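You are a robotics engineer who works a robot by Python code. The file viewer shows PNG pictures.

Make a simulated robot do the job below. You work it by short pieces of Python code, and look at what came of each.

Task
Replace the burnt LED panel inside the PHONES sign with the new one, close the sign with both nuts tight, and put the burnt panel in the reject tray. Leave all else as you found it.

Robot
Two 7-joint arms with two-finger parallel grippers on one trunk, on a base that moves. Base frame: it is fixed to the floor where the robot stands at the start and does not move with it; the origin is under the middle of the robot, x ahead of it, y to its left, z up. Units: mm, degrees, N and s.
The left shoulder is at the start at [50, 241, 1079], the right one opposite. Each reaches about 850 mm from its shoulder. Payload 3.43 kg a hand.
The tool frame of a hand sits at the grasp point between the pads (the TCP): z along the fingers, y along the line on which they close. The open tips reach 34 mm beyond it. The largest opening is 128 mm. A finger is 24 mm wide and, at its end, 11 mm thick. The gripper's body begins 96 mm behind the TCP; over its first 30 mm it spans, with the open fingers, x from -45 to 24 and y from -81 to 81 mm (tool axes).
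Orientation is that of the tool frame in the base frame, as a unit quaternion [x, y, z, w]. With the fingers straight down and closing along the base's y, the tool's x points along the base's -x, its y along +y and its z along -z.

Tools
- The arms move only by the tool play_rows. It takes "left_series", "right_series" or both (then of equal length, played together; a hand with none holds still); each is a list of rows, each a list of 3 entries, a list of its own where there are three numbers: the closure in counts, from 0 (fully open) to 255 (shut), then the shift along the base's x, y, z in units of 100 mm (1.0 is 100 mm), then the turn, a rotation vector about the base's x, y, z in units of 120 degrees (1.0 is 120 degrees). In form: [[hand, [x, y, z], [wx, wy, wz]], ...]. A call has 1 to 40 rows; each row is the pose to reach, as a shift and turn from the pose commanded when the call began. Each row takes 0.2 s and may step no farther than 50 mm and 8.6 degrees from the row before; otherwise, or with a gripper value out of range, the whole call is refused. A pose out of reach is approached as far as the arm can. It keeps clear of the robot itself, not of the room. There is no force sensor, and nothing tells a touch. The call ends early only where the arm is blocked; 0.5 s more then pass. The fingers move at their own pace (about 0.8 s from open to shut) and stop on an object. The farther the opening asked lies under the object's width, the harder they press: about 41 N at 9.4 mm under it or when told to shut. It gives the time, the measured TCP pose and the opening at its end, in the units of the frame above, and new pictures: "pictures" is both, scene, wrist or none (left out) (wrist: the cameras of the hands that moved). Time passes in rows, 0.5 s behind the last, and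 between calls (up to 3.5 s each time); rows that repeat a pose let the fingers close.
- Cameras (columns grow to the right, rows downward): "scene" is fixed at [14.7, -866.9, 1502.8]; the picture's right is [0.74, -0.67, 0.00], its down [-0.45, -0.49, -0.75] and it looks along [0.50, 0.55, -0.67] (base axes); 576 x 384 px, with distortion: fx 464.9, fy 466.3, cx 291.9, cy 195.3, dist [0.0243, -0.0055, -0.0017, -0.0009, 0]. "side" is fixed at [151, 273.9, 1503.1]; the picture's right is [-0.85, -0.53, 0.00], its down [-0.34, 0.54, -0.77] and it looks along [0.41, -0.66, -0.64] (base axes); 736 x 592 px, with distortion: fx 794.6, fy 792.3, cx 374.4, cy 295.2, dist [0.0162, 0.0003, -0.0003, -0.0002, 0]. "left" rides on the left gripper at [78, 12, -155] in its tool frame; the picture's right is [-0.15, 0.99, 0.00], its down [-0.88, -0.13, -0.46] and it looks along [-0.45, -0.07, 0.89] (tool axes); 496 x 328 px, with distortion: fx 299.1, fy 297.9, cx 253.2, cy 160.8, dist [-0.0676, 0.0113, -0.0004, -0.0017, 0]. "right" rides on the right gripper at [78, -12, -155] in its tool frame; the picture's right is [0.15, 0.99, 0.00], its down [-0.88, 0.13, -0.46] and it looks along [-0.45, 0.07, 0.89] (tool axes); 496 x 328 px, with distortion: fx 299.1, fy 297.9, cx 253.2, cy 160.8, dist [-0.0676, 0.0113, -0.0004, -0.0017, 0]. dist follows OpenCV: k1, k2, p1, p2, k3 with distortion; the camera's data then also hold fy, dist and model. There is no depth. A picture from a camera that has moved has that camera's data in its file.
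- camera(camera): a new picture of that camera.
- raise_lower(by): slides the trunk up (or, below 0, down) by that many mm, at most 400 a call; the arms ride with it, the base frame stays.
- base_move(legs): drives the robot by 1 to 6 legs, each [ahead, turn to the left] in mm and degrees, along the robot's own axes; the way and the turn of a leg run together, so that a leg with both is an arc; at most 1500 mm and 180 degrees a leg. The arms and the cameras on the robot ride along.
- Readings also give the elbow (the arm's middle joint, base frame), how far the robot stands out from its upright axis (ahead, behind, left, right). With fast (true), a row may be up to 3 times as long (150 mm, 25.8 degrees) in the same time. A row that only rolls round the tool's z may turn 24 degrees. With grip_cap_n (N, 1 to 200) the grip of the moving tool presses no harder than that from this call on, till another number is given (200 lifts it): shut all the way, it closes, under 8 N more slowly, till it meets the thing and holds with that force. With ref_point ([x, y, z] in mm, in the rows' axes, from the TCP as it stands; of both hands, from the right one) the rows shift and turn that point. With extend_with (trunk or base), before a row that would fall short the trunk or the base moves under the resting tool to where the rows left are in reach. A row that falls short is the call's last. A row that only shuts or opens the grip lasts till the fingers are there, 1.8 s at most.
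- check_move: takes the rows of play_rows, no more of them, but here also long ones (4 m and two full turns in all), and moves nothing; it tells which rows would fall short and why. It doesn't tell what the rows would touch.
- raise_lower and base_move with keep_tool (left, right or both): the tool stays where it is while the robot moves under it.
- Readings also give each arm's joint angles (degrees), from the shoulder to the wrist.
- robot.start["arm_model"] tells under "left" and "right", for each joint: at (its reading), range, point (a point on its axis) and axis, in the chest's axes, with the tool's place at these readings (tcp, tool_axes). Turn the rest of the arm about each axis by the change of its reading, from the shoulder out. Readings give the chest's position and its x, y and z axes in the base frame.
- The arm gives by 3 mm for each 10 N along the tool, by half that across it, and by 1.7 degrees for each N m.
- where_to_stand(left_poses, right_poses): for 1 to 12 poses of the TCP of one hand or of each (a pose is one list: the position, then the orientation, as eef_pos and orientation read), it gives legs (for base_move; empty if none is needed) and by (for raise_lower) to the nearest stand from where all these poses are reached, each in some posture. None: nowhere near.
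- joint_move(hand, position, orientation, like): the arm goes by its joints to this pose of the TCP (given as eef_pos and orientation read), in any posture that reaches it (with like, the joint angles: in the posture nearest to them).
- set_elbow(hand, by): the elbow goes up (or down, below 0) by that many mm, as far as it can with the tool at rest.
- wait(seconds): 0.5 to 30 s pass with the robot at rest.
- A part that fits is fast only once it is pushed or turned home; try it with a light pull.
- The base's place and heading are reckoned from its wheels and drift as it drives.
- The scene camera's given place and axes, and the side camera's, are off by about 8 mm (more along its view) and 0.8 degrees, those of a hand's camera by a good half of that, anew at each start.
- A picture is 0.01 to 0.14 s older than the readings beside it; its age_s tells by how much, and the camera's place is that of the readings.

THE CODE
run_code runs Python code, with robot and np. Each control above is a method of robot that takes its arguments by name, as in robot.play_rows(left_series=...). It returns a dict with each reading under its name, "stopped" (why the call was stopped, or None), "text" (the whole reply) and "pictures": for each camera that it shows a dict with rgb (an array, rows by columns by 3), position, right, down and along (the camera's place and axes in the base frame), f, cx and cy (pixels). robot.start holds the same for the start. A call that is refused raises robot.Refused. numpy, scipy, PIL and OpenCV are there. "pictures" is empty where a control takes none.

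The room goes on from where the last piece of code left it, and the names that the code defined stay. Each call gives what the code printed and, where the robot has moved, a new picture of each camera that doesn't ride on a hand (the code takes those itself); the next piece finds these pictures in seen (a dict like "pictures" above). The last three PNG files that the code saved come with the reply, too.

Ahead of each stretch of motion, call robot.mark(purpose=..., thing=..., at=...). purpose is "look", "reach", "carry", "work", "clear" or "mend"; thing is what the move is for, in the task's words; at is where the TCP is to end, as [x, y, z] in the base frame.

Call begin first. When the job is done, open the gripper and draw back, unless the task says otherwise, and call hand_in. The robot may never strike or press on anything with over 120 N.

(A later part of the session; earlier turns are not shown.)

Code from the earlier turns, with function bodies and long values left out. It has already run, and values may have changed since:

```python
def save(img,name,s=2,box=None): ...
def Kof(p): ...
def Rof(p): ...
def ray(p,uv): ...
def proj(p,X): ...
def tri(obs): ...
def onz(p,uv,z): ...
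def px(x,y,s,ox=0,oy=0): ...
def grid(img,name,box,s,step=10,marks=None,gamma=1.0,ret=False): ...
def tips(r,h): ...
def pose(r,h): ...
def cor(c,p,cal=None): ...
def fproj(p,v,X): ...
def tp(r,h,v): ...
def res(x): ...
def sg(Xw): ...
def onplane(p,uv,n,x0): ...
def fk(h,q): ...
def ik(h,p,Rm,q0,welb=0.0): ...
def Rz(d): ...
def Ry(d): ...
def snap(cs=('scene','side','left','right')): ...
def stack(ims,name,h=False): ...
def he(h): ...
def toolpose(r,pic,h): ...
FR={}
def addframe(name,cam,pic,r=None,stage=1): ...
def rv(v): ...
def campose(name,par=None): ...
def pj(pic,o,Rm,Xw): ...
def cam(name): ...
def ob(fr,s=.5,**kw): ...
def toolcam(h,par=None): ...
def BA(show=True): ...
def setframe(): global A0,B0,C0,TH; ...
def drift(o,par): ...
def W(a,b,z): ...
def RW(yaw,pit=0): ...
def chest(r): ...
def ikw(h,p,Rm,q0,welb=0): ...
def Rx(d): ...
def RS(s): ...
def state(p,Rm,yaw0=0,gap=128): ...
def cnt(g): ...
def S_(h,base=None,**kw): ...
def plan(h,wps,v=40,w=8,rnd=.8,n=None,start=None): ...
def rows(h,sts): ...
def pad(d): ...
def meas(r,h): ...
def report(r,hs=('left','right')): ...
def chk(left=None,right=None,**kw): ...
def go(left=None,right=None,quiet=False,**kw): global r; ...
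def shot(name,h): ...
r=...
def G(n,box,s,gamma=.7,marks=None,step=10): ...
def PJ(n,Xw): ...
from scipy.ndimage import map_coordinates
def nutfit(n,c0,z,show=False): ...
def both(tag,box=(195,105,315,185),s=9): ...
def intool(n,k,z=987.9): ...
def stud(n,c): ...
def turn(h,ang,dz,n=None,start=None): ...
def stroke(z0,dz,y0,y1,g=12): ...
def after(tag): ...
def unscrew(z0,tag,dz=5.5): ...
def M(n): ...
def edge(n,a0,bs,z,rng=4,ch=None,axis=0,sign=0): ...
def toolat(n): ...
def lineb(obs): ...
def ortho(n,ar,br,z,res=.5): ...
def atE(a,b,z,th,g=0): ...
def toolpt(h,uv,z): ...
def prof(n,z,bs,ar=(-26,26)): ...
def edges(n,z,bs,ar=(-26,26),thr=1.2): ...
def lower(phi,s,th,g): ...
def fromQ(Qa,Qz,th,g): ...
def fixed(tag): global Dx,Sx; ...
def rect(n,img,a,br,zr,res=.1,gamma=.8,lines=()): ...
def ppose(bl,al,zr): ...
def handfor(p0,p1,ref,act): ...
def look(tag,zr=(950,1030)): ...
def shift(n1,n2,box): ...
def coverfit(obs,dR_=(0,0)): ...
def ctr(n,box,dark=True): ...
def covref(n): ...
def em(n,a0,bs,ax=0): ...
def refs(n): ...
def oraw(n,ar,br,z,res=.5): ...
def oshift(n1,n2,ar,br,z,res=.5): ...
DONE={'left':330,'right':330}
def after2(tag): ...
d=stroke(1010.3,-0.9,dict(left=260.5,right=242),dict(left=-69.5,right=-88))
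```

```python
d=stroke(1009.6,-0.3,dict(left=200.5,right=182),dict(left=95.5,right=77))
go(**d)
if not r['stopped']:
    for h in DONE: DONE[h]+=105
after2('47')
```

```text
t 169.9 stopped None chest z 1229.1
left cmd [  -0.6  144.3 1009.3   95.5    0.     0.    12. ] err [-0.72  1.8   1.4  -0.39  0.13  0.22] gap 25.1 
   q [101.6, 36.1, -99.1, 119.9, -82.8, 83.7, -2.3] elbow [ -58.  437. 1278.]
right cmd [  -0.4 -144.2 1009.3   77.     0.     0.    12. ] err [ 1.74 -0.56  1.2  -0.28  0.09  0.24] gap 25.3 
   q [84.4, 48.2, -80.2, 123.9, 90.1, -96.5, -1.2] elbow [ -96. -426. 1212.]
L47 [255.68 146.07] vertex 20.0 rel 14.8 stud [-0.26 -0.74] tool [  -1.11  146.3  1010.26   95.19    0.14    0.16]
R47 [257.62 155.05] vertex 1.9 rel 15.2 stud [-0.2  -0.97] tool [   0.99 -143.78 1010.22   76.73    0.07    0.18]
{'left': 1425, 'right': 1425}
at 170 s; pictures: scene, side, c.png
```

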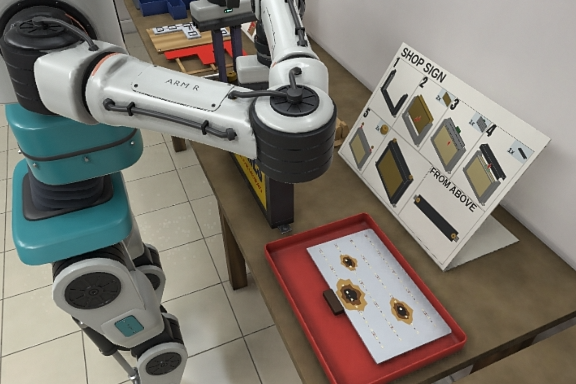

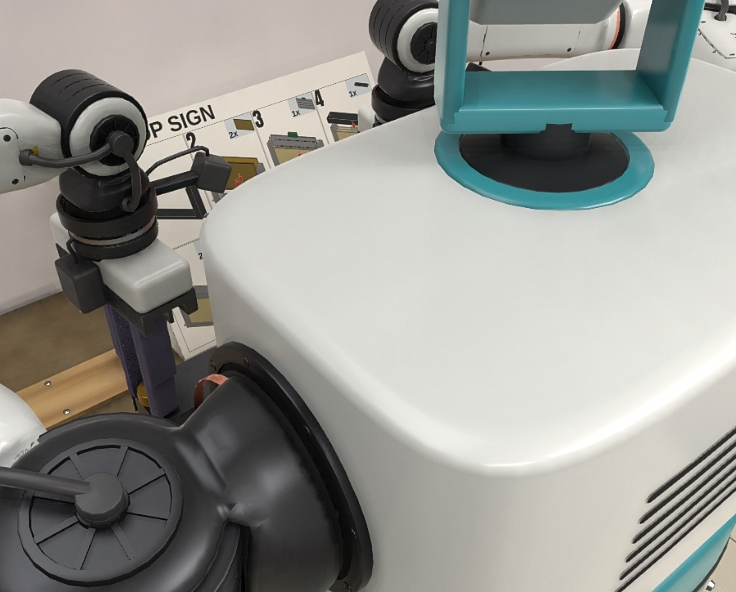

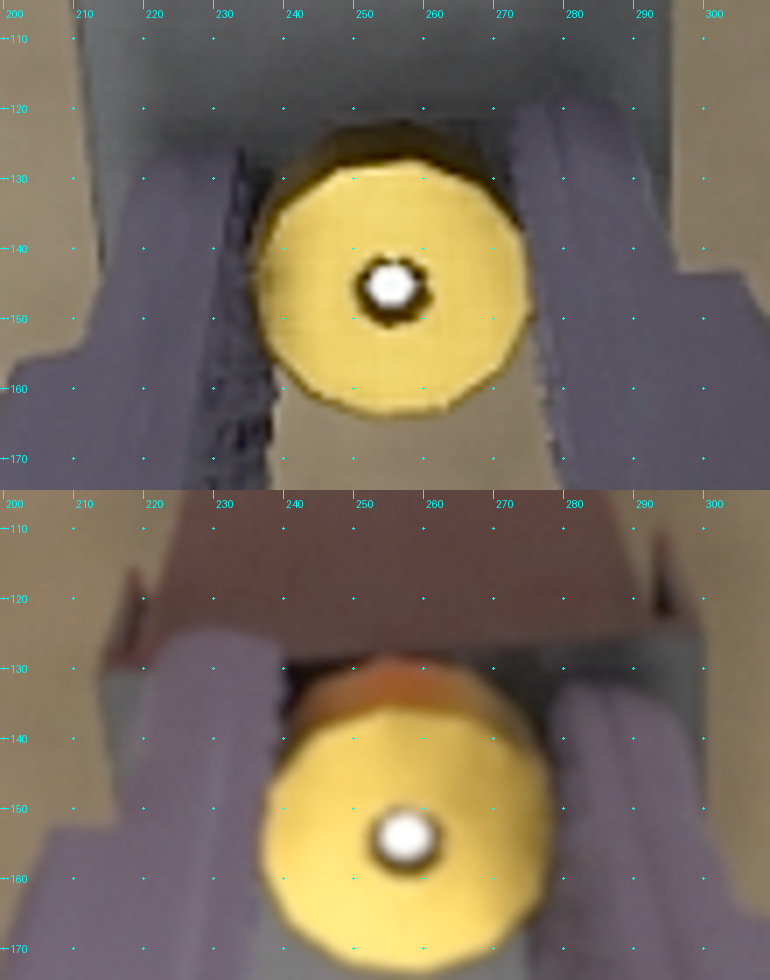

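```python
go(left=turn('left',-50,-0.1,n=5),right=turn('right',-50,-0.1,n=5))
if not r['stopped']:
    for h in DONE: DONE[h]+=50
after2('48')
```

```text
t 171.2 stopped None chest z 1231.5
left cmd [  -0.6  144.3 1009.2   45.5    0.     0.    12. ] err [-0.59  1.74  1.3  -0.06 -0.19  0.12] gap 25.1 
   q [99.6, 36.2, -97.6, 120.0, -84.3, 84.7, -51.8] elbow [ -57.  440. 1273.]
right cmd [  -0.4 -144.2 1009.2   27.     0.     0.    12. ] err [ 1.77 -0.65  1.2   0.12 -0.16  0.2 ] gap 25.3 
   q [83.9, 48.2, -80.3, 124.1, 89.3, -96.4, 48.6] elbow [ -96. -430. 1212.]
L48 [255.55 145.86] vertex 29.9 rel 14.5 stud [-0.08 -0.52] tool [  -0.66  145.56 1010.57   45.38   -0.1     0.15]
R48 [257.71 154.94] vertex 12.2 rel 15.1 stud [-0.38 -0.74] tool [   0.81 -144.09 1010.65   27.1    -0.11    0.1 ]
{'left': 1475, 'right': 1475}
at 171 s; pictures: scene, side, c.png
```

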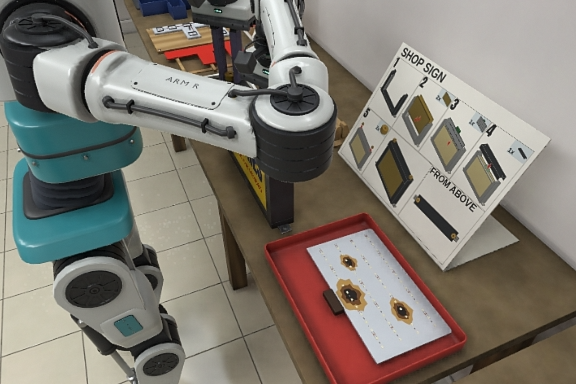

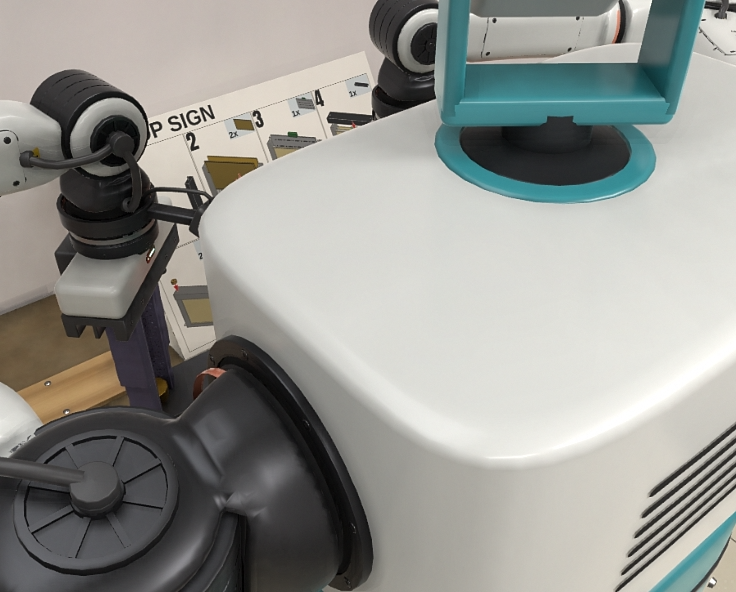

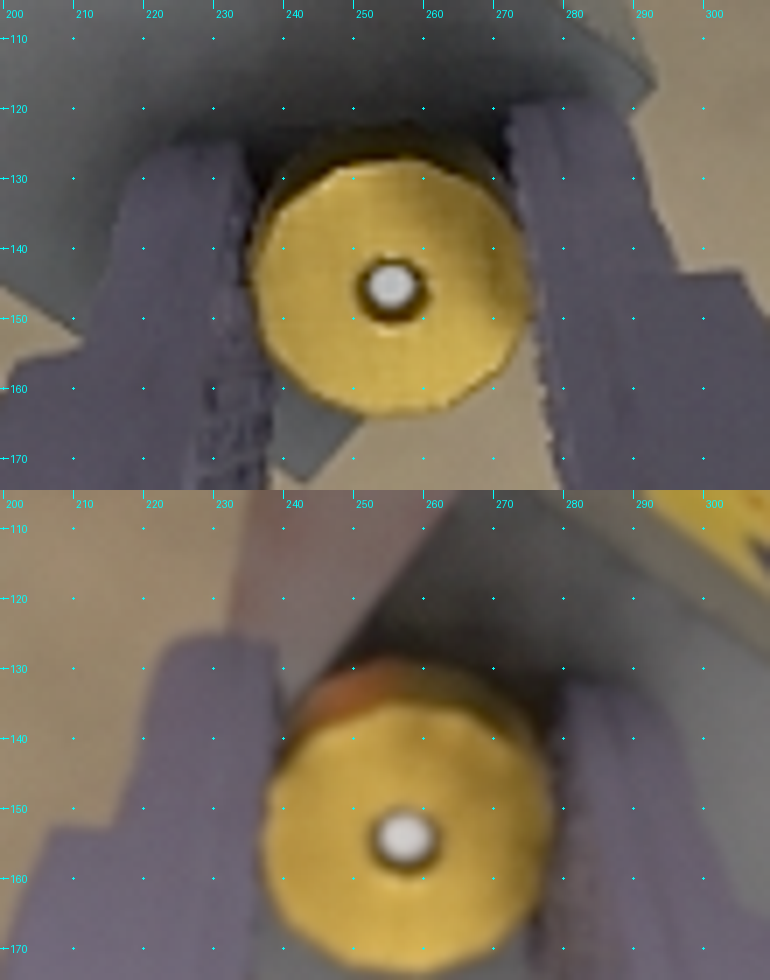

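```python
go(left=turn('left',-50,-0.1,n=5),right=turn('right',-50,-0.1,n=5))
if not r['stopped']:
    for h in DONE: DONE[h]+=50
after2('49')
```

```text
t 172.5 stopped None chest z 1230.1
left cmd [  -0.6  144.3 1009.1   -4.5    0.     0.    12. ] err [-0.74  1.58  1.5   0.27 -0.23  0.03] gap 25.1 
   q [98.4, 36.4, -95.9, 120.1, -84.9, 86.0, -101.3] elbow [ -56.  439. 1265.]
right cmd [  -0.4 -144.2 1009.1  -23.     0.     0.    12. ] err [ 1.68 -0.69  1.4   0.19 -0.11 -0.  ] gap 25.3 
   q [84.5, 48.0, -80.6, 124.1, 89.7, -96.4, 98.6] elbow [ -91. -427. 1214.]
L49 [255.35 146.28] vertex 10.9 rel 15.2 stud [ 0.21 -0.75] tool [  -1.09  145.61 1010.32   -4.32   -0.21    0.14]
R49 [257.56 154.79] vertex 22.3 rel 15.1 stud [-0.33 -0.6 ] tool [   0.84 -144.47 1010.82  -22.78   -0.17   -0.04]
{'left': 1525, 'right': 1525}
at 173 s; pictures: scene, side, c.png
```

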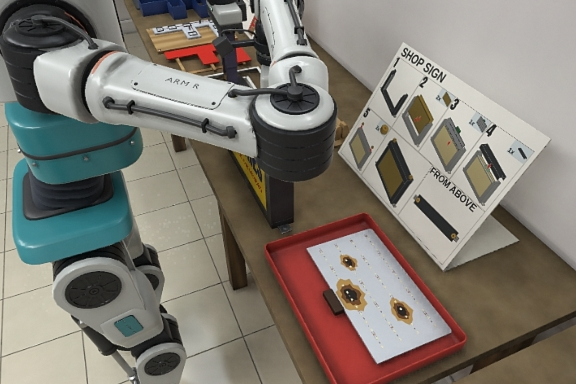

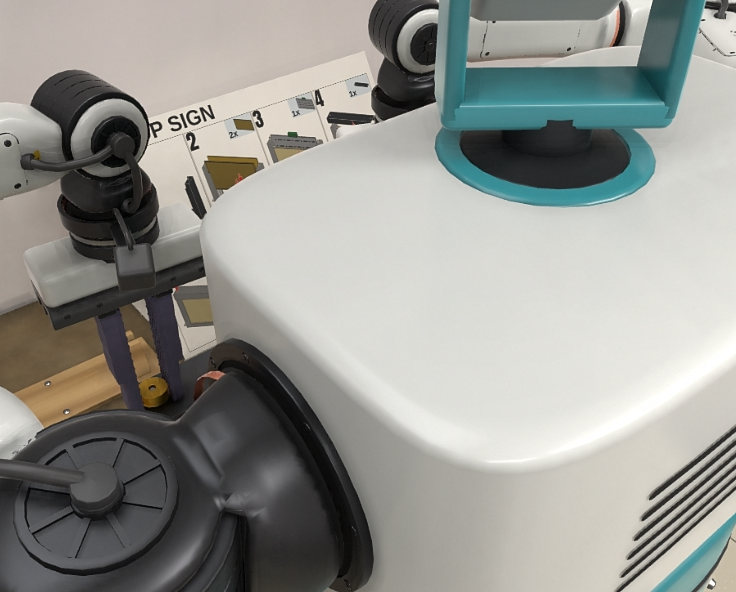

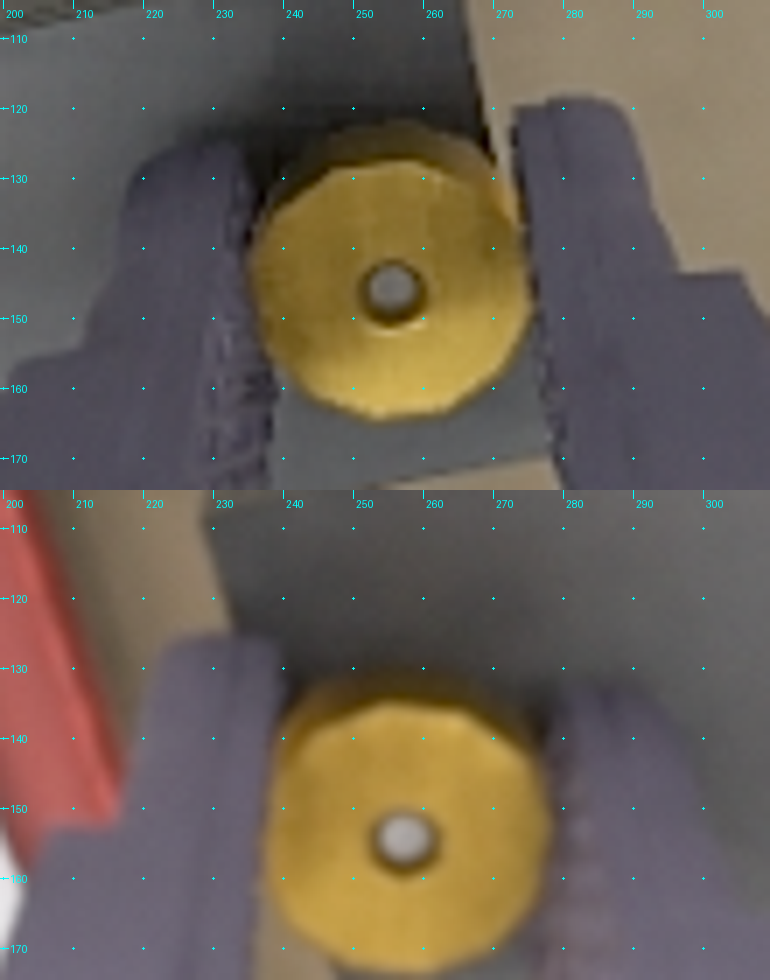

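```python
go(left=turn('left',-65,-0.1,n=6),right=turn('right',-65,-0.1,n=6))
if not r['stopped']:
    for h in DONE: DONE[h]+=65
after2('50')
```

```text
t 174.1 stopped None chest z 1228.6
left cmd [  -0.6  144.3 1009.   -69.5    0.     0.    12. ] err [-0.78  1.67  1.4   0.29  0.1   0.05] gap 25.4 
   q [97.8, 36.6, -94.7, 119.8, -84.5, 87.0, -166.4] elbow [ -57.  441. 1261.]
right cmd [  -0.4 -144.2 1009.   -88.     0.     0.    12. ] err [ 1.71 -0.78  1.4   0.91 -0.16  0.03] gap 25.4 
   q [85.1, 48.1, -80.6, 123.9, 90.4, -96.5, 162.9] elbow [ -93. -429. 1210.]
L50 [255.29 146.64] vertex 8.8 rel 18.0 stud [ 0.25 -0.77] tool [  -2.28  145.45 1009.5   -69.21    0.11    0.12]
R50 [257.39 154.43] vertex 20.9 rel 18.0 stud [-0.1  -0.33] tool [   0.74 -144.85 1010.28  -87.12   -0.09    0.05]
{'left': 1590, 'right': 1590}
at 174 s; pictures: scene, side, c.png
```

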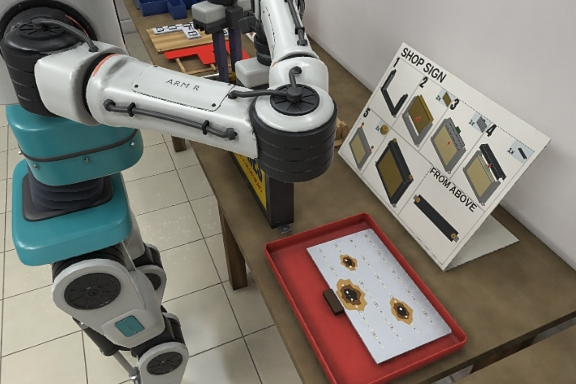

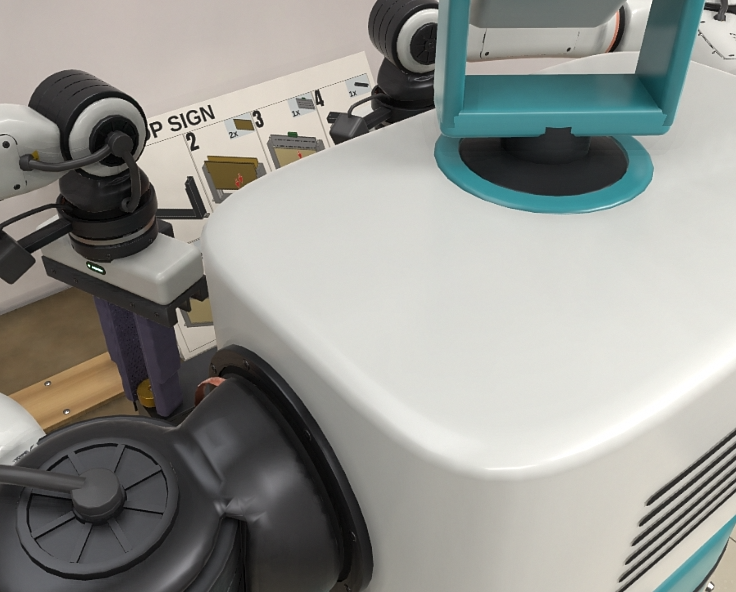

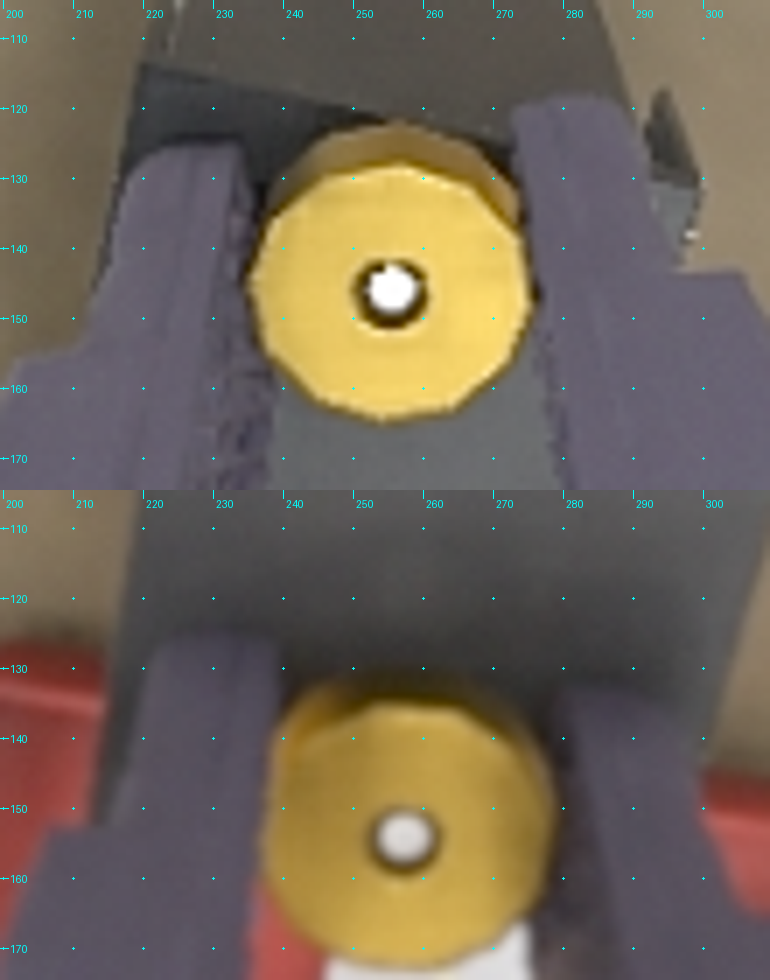

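```python
d=stroke(1009.2,0,dict(left=53.8,right=35.9),dict(left=13.8,right=-4.1))
# slower last turn
for h in d:
    k=[i for i,s in enumerate(d[h]) if s[6]==12 and i>1][0]
    d[h]=d[h][:k+1]+turn(h,-40,0,n=5,start=d[h][k])
print(np.round(np.array(d['left']),1))
go(**d)
if not r['stopped']:
    for h in DONE: DONE[h]+=40
after2('51')
```

```text
[[  -0.6  144.3 1009.2  -69.5    0.     0.    12. ]
 [  -0.6  144.3 1009.2  -69.5    0.     0.    38. ]
 [  -0.6  144.3 1009.2  -60.3    0.     0.    38. ]
 [  -0.6  144.3 1009.2  -39.7    0.     0.    38. ]
 [  -0.6  144.3 1009.2  -19.2    0.     0.    38. ]
 [  -0.6  144.3 1009.2    1.4    0.     0.    38. ]
 [  -0.6  144.3 1009.2   21.9    0.     0.    38. ]
 [  -0.6  144.3 1009.2   42.5    0.     0.    38. ]
 [  -0.6  144.3 1009.2   53.8    0.     0.    38. ]
 [  -0.6  144.3 1009.2   53.8    0.     0.    12. ]
 [  -0.6  144.3 1009.2   49.3    0.     0.    12. ]
 [  -0.6  144.3 1009.2   39.3    0.     0.    12. ]
 [  -0.6  144.3 1009.2   29.3    0.     0.    12. ]
 [  -0.6  144.3 1009.2   19.3    0.     0.    12. ]
 [  -0.6  144.3 1009.2   13.8    0.     0.    12. ]]
t 178.2 stopped None chest z 1227.5
left cmd [  -0.6  144.3 1009.2   13.8    0.     0.    12. ] err [-1.7   0.7  -0.3   0.94  0.   -0.  ] gap 25.4 
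   q [99.2, 36.5, -96.5, 120.0, -83.9, 85.5, -82.7] elbow [ -59.  438. 1266.]
right cmd [  -0.4 -144.2 1009.2   -4.1    0.     0.    12. ] err [-1.24 -0.26  0.4   0.93  0.11 -0.02] gap 25.4 
   q [84.8, 48.0, -80.5, 123.9, 90.5, -96.7, 78.9] elbow [ -89. -428. 1209.]
L51 [256.09 149.42] vertex 3.8 rel 19.1 stud [-0.15 -0.64] tool [  -2.62  145.61 1009.23   14.71    0.02   -0.02]
R51 [256.97 157.86] vertex 11.0 rel 14.1 stud [-0.14 -0.5 ] tool [  -1.63 -144.49 1009.82   -3.14    0.13    0.04]
{'left': 1630, 'right': 1630}
at 178 s; pictures: scene, side, c.png
```

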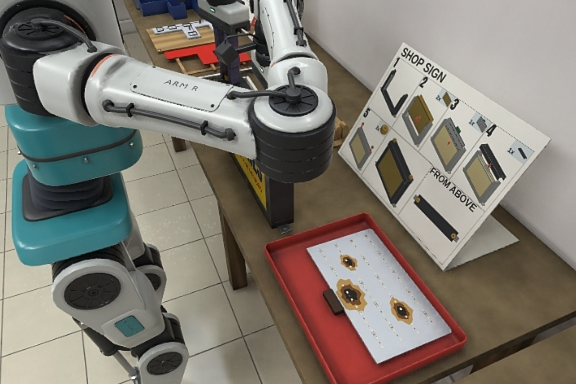

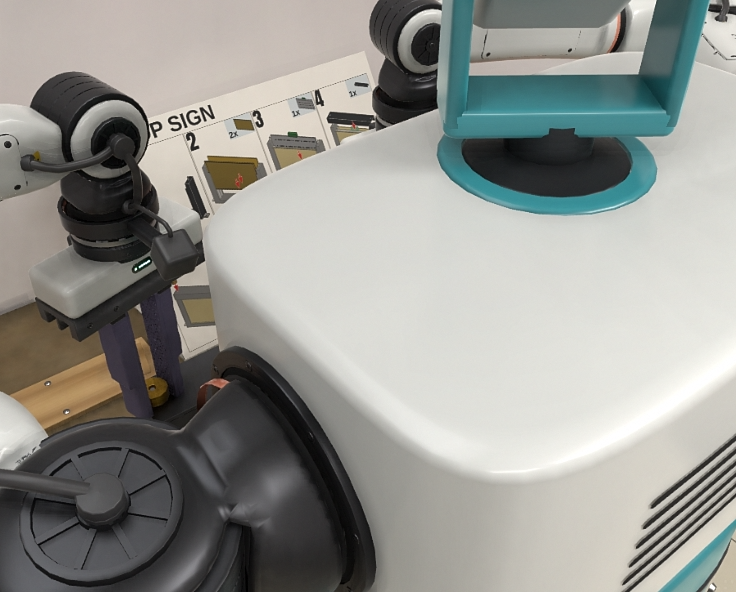

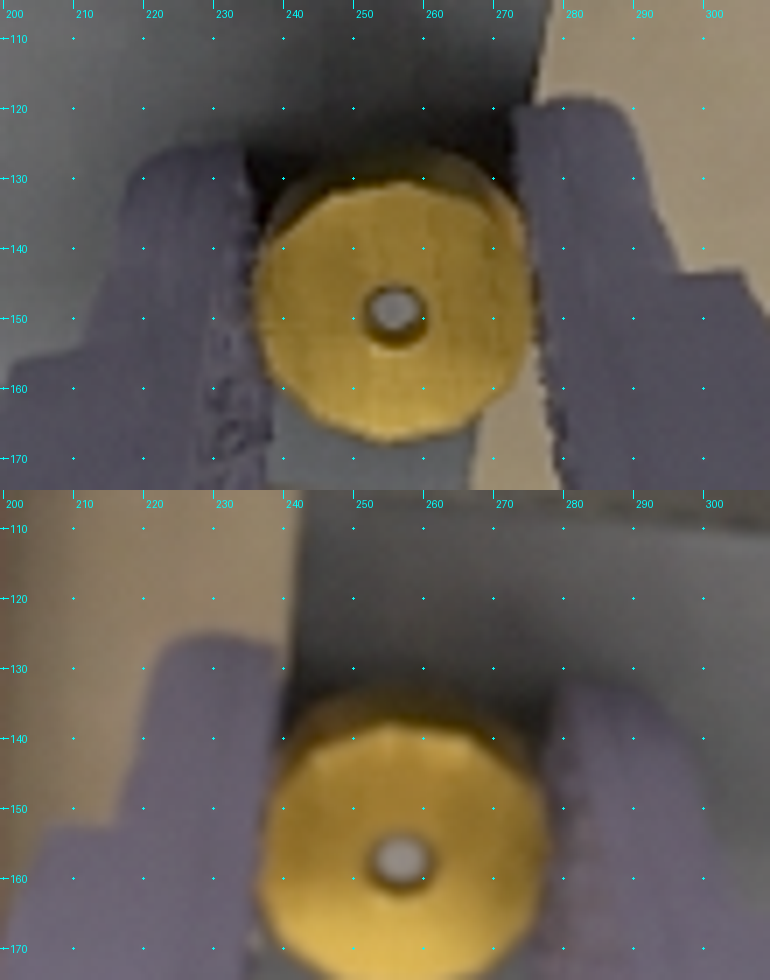

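```python
import cv2
from PIL import Image
def avgshot(name,h,N=12):
    ims=[]
    for i in range(N):
        pic=robot.camera(camera=h)['pictures'][h]; ims.append(pic['rgb'].astype(float))
    pic=dict(pic);pic['rgb']=np.mean(ims,0);addframe(name,h,pic,r)
    return np.std(ims,0).mean()
print(avgshot('L51a','left'),avgshot('R51a','right'))
def rect(n,c,z,R=17,s=10):
    xs=np.arange(-R,R,1/s);A,B=np.meshgrid(xs,xs,indexing='ij')
    O=W(0,0,z);ea=W(1,0,z)-O;eb=W(0,1,z)-O
    P=O+(c[0]-A).reshape(-1,1)*ea+(c[1]-B).reshape(-1,1)*eb
    uv=PJ(n,P);img=FR[n]['pic']['rgb'].astype(float)
    return np.stack([map_coordinates(img[...,k],[uv[:,1],uv[:,0]],order=3) for k in range(3)],-1).reshape(len(xs),len(xs),3)
rowsI=[]
for h in 'LR':
    ims=[]
    for t in('48','49','50','51a'):
        n=h+t;nf=nutfit(n,sg(FR[n]['p'])[:2],990.0);print(n,np.round(nf['c'],2),nf['r'],nf['vertex'],nf['amp'],round((nf['vertex']-toolat(n)[3])%30,1))
        im=rect(n,nf['c'],990.0,s=9);ims.append(np.clip(im,0,255))
    rowsI.append(np.hstack(ims))
Image.fromarray(np.vstack(rowsI).astype(np.uint8)).save('d.png')
```

```text
3.711605259331537 3.483652497350104
L48 [ -1.08 145.47] 12.77 29.9 0.17 14.5
L49 [ -1.27 145.75] 12.92 11.0 0.17 15.3
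L50 [ -2.4  145.86] 12.68 8.7 0.16 17.9
L51a [ -1.19 146.3 ] 12.97 3.6 0.2 18.9
R48 [   1.13 -143.77] 13.03 12.2 0.14 15.1
R49 [   1.25 -144.62] 12.99 22.4 0.14 15.2
R50 [   0.59 -144.72] 12.78 20.8 0.15 17.9
R51a [   0.38 -144.69] 13.04 11.1 0.15 14.2
at 178 s; pictures: d.png
```

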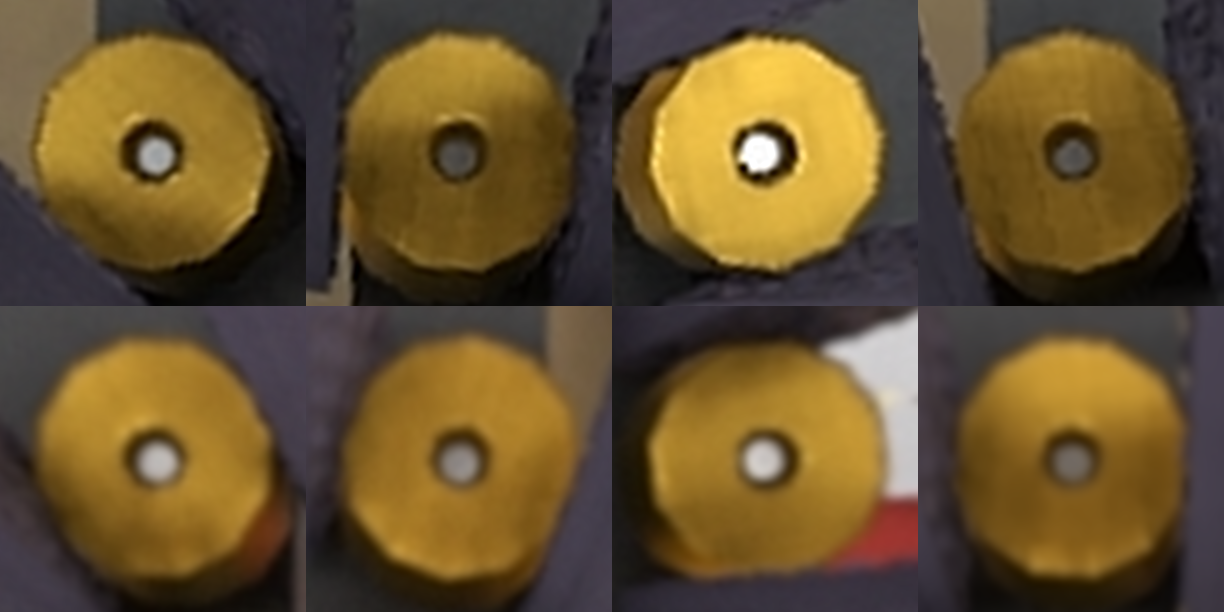

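```python
go(left=turn('left',-14,0,n=3),right=turn('right',-14,0,n=3))
if not r['stopped']:
    for h in DONE: DONE[h]+=14
after2('52')
def fine(tag):
    for h,H in(('left','L'),('right','R')):
        n=H+tag+'a';avgshot(n,h,8);nf=nutfit(n,sg(FR[n]['p'])[:2],990.0);print(n,np.round(nf['c'],2),nf['r'],'vertex',nf['vertex'],nf['amp'],'rel',round((nf['vertex']-toolat(n)[3])%30,1))
fine('52')
```

```text
t 179.1 stopped None chest z 1227.8
left cmd [  -0.6  144.3 1009.2   -0.2    0.     0.    12. ] err [-1.33  1.15 -0.3   0.99 -0.11  0.02] gap 25.2 
   q [98.6, 36.6, -95.7, 120.0, -84.2, 86.1, -96.4] elbow [ -59.  439. 1266.]
right cmd [  -0.4 -144.2 1009.2  -18.1    0.     0.    12. ] err [-0.75  0.45  1.6   1.38  0.   -0.  ] gap 25.4 
   q [84.6, 48.0, -80.1, 124.0, 90.3, -96.9, 92.7] elbow [ -91. -427. 1208.]
L52 [255.79 148.66] vertex 21.2 rel 20.3 stud [ 0.18 -0.5 ] tool [  -2.11  145.9  1009.12    0.86    0.05   -0.03]
R52 [256.91 157.  ] vertex 0.8 rel 17.6 stud [ 0.01 -0.63] tool [  -1.36 -144.23 1010.41  -16.79   -0.02    0.02]
{'left': 1644, 'right': 1644}
L52a [ -1.2 146.1] 12.89 vertex 21.1 0.18 rel 20.2
R52a [   0.29 -144.91] 13.08 vertex 0.7 0.09 rel 17.5
at 179 s; pictures: scene, side, c.png
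```

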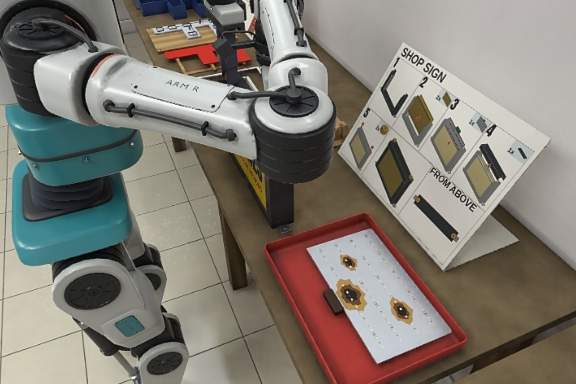

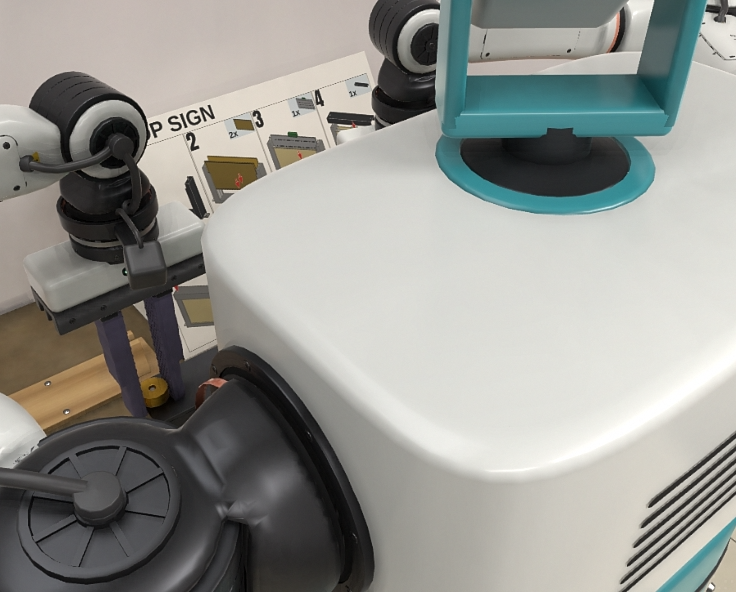

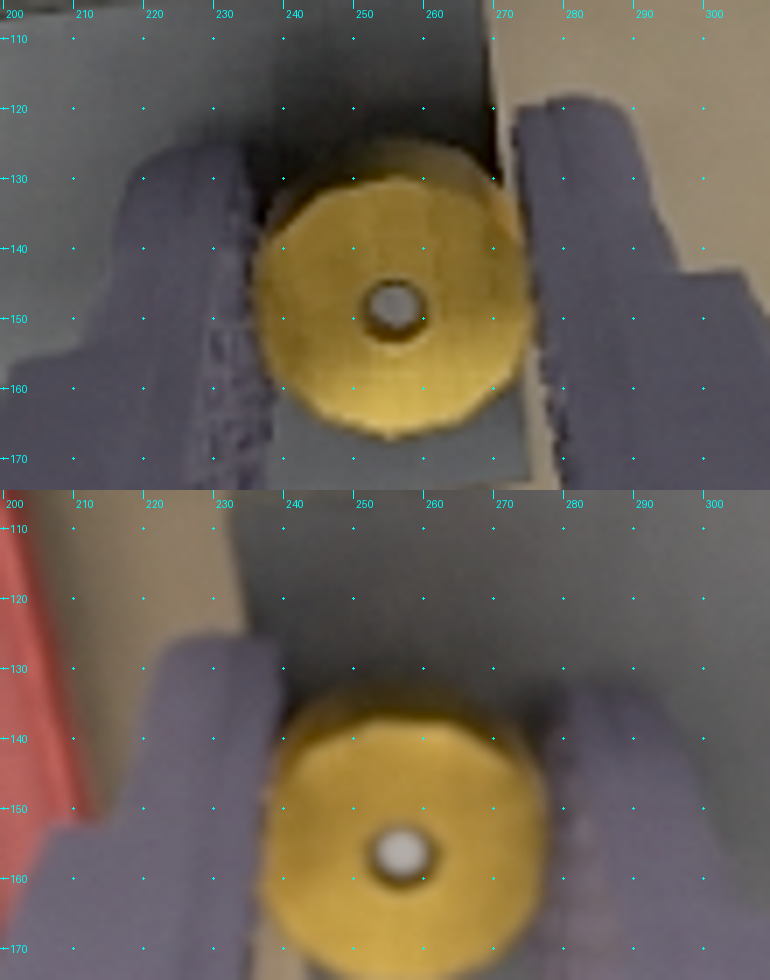

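```python
go(left=turn('left',-22,0,n=4),right=turn('right',-22,0,n=4))
if not r['stopped']:
    for h in DONE: DONE[h]+=22
after2('53');fine('53')
```

```text
t 180.3 stopped None chest z 1231.5
left cmd [  -0.6  144.3 1009.2  -22.2    0.     0.    12. ] err [ 1.11  0.87  0.3   0.52 -0.23 -0.23] gap 25.1 
   q [98.6, 36.7, -96.4, 120.1, -84.9, 85.2, -119.0] elbow [ -61.  440. 1268.]
right cmd [  -0.4 -144.2 1009.2  -40.1    0.     0.    12. ] err [ 0.52 -1.    0.9   0.51  0.   -0.  ] gap 25.7 
   q [83.7, 47.9, -79.9, 123.9, 89.5, -96.8, 115.3] elbow [ -94. -430. 1210.]
L53 [255.08 145.99] vertex 20.3 rel 12.0 stud [ 0.21 -0.77] tool [  -0.16  145.28 1009.36  -21.65   -0.21   -0.24]
R53 [257.58 155.36] vertex 1.7 rel 11.3 stud [-0.33 -0.59] tool [   0.91 -144.95 1010.42  -39.61    0.01    0.06]
{'left': 1666, 'right': 1666}
L53a [ -0.93 145.52] 12.83 vertex 20.6 0.14 rel 12.3
R53a [   1.35 -145.27] 13.07 vertex 1.3 0.2 rel 10.9
at 180 s; pictures: scene, side, c.png
```

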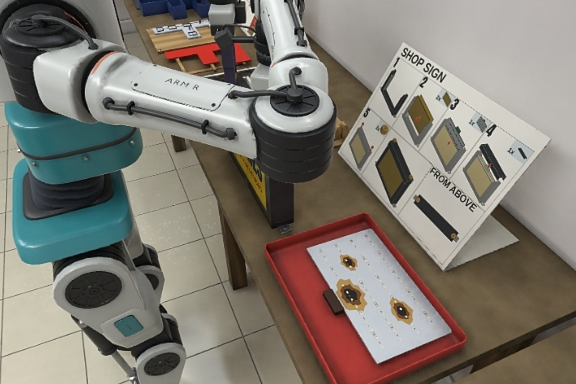

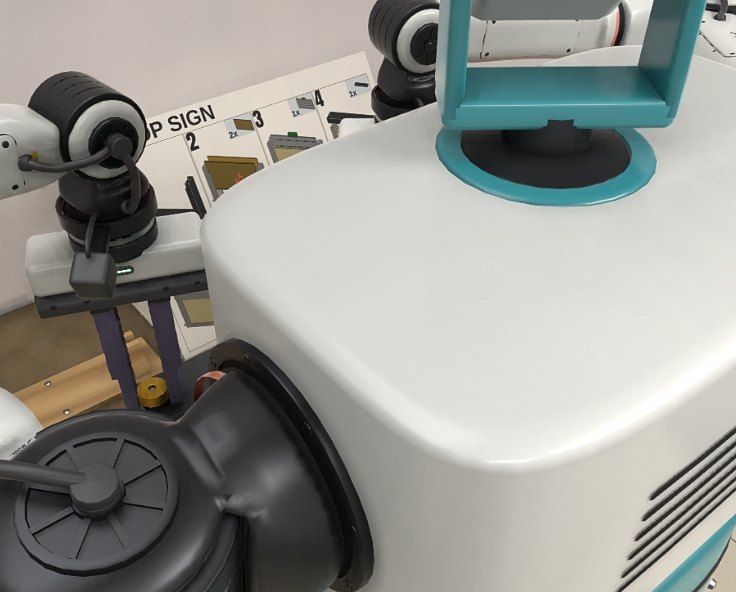

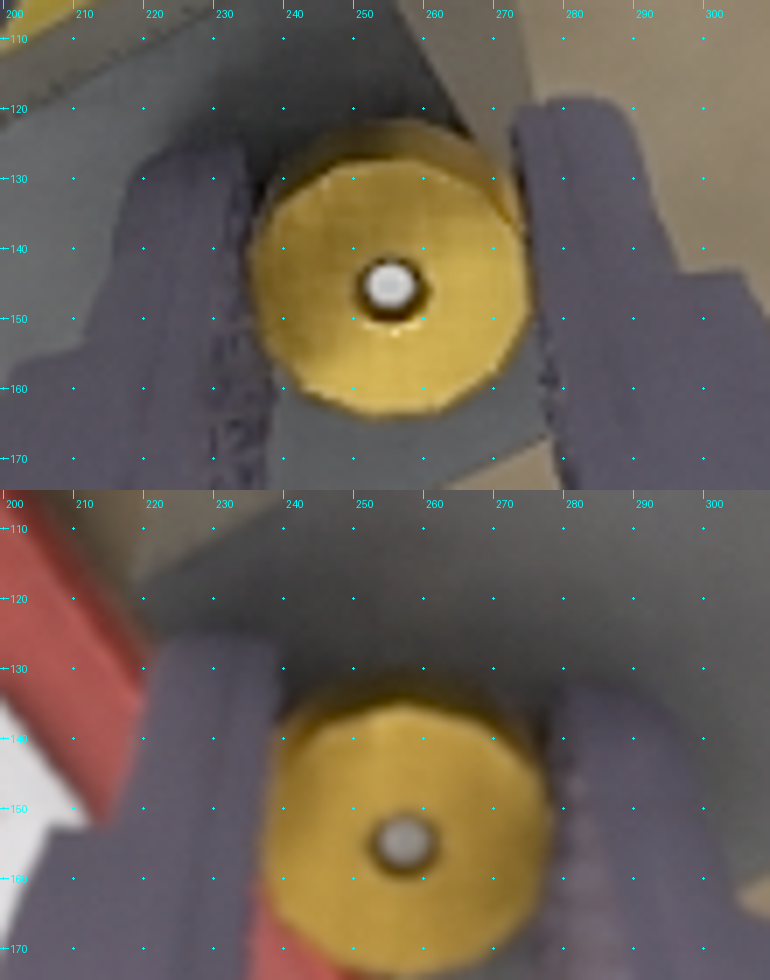

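```python
D={}
for h in('left','right'):
    o=S_(h,g=38)
    up=S_(h,o,z=1045,g=55)
    end=S_(h,o,z=1130,a=-35,g=128)
    D[h]=[o]+list(plan(h,[(up,25),end],v=40,start=o))
print(np.round(np.array(D['left']),1))
chk(**D)
```

```text
[[  -0.6  144.3 1009.2  -22.2    0.     0.    38. ]
 [  -0.6  144.3 1015.2  -22.2    0.     0.    40.9]
 [  -1.1  144.3 1033.7  -22.2    0.     0.    50.1]
 [  -7.6  144.3 1061.1  -22.2    0.     0.    69.3]
 [ -20.2  144.3 1093.5  -22.2    0.     0.    96.6]
 [ -31.2  144.3 1120.7  -22.2    0.     0.   120. ]
 [ -35.   144.3 1130.   -22.2    0.     0.   128. ]]
every row is in reach
at 180 s; pictures: scene, side
```

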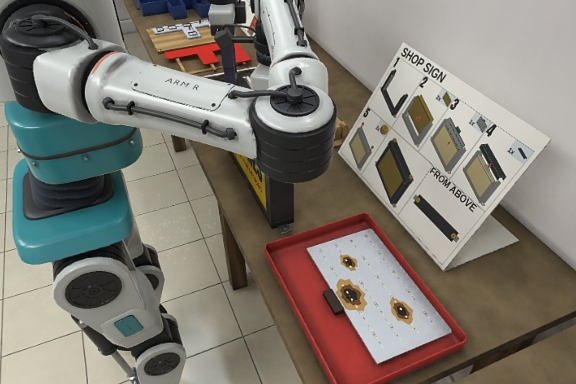

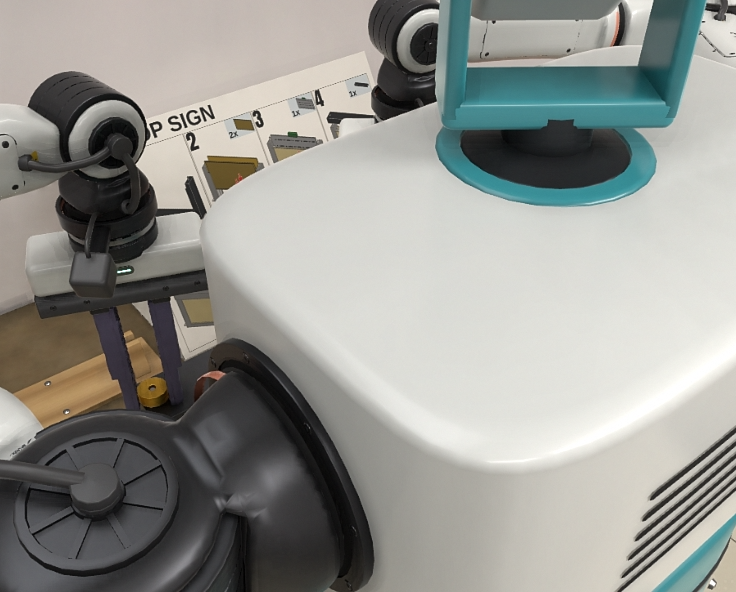

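```python
robot.mark(purpose='clear',thing='both nuts',at=[float(x) for x in W(-35,-144.2,1130)])
go(**D)
a=shot('L54','left');b=shot('R54','right')
Image.fromarray(np.vstack([cv2.resize(a,None,fx=2,fy=2,interpolation=cv2.INTER_CUBIC),cv2.resize(b,None,fx=2,fy=2,interpolation=cv2.INTER_CUBIC)])).save('c.png')
```

```text
t 183.4 stopped None chest z 1228.1
left cmd [ -35.   144.3 1130.   -22.2    0.     0.   128. ] err [0.77 1.05 0.1  0.01 0.11 0.12] gap 127.8 
   q [110.9, 36.5, -84.3, 120.4, -66.1, 96.8, -116.3] elbow [ -74.  440. 1323.]
right cmd [ -35.  -144.2 1130.   -40.1    0.     0.   128. ] err [ 0.54 -0.97  0.8   0.25 -0.02  0.11] gap 128.0 
   q [103.2, 47.6, -75.3, 124.6, 111.8, -104.5, 121.0] elbow [ -95. -427. 1286.]
at 183 s; pictures: scene, side, c.png
```

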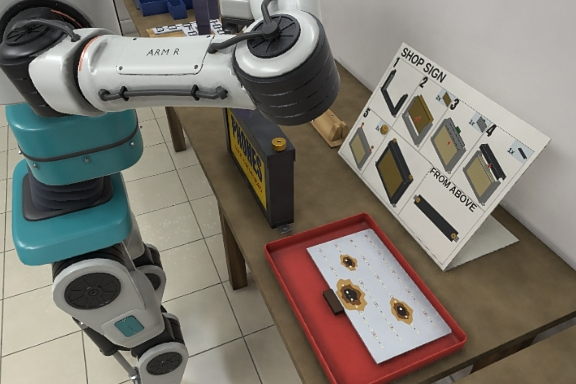

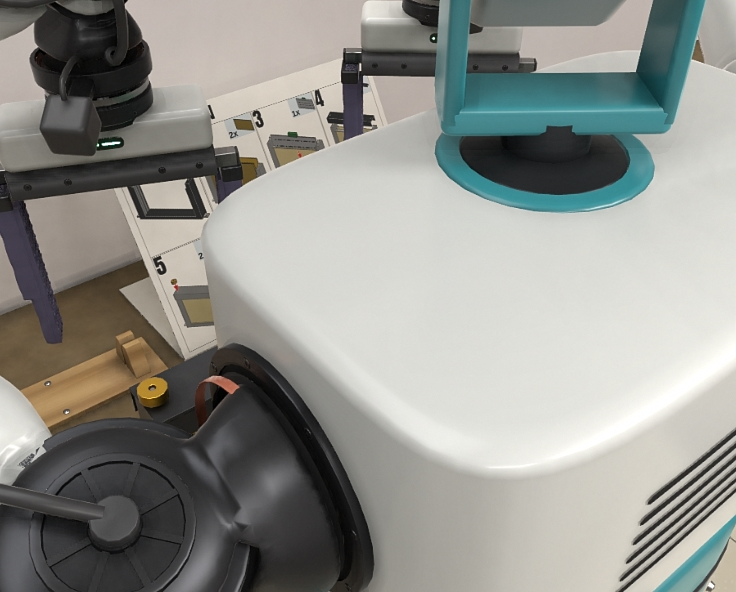

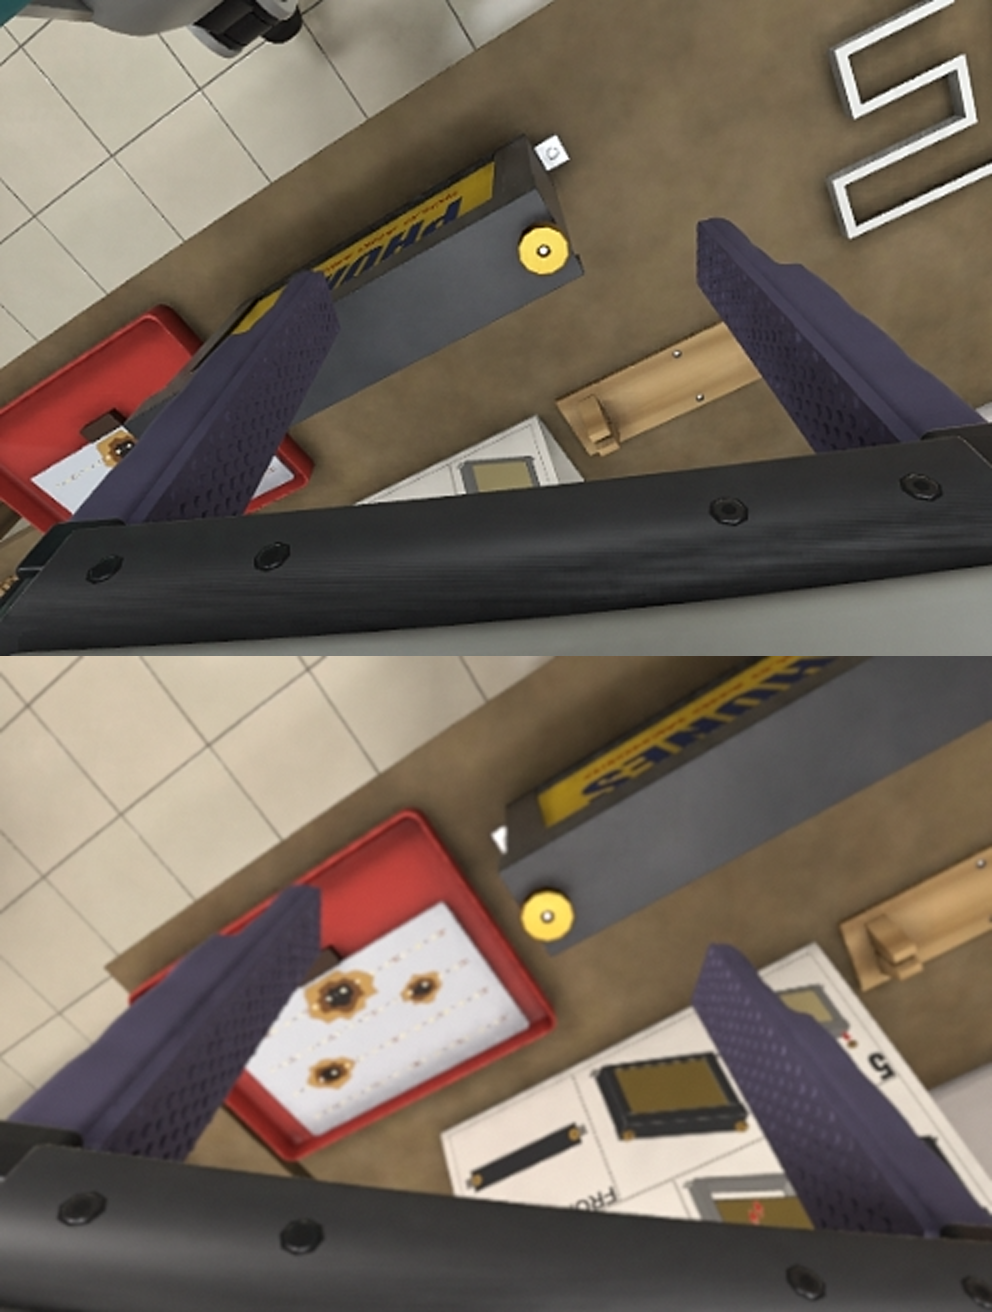

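```python
s0=robot.start['pictures']
def av(c,N=8): return np.mean([robot.camera(camera=c)['pictures'][c]['rgb'].astype(float) for i in range(N)],0).astype(np.uint8)
sc=av('scene');sd=av('side')
up=lambda im,k:cv2.resize(np.ascontiguousarray(im),None,fx=k,fy=k,interpolation=cv2.INTER_CUBIC)
Image.fromarray(np.vstack([up(s0['scene']['rgb'],2),up(sc,2)])).save('a.png')
A=np.hstack([up(s0['scene']['rgb'][120:180,250:310],9),up(sc[120:180,250:310],9)])
B=np.hstack([up(s0['side']['rgb'][362:422,123:183],9),up(sd[362:422,123:183],9)])
Image.fromarray(np.vstack([A,B])).save('b.png')
def yc(im,box):
    x0,y0,x1,y1=box;p=im[y0:y1,x0:x1].astype(float);w=np.clip(p[...,0]-p[...,2]-45,0,40)
    yy,xx=np.mgrid[y0:y1,x0:x1];return np.round([(w*xx).sum()/w.sum(),(w*yy).sum()/w.sum(),w.sum()],2)
print(yc(s0['scene']['rgb'],(269,134,290,154)),yc(sc,(269,134,290,154)))
print(yc(s0['side']['rgb'],(136,376,172,410)),yc(sd,(136,376,172,410)))
```

```text
[ 278.73  143.03 4896.  ] [ 278.79  143.18 4613.  ]
code87:11: RuntimeWarning: invalid value encountered in scalar divide
  yy,xx=np.mgrid[y0:y1,x0:x1];return np.round([(w*xx).sum()/w.sum(),(w*yy).sum()/w.sum(),w.sum()],2)
[nan nan  0.] [  150.65   389.39 25175.  ]
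at 183 s; pictures: a.png, b.png
```

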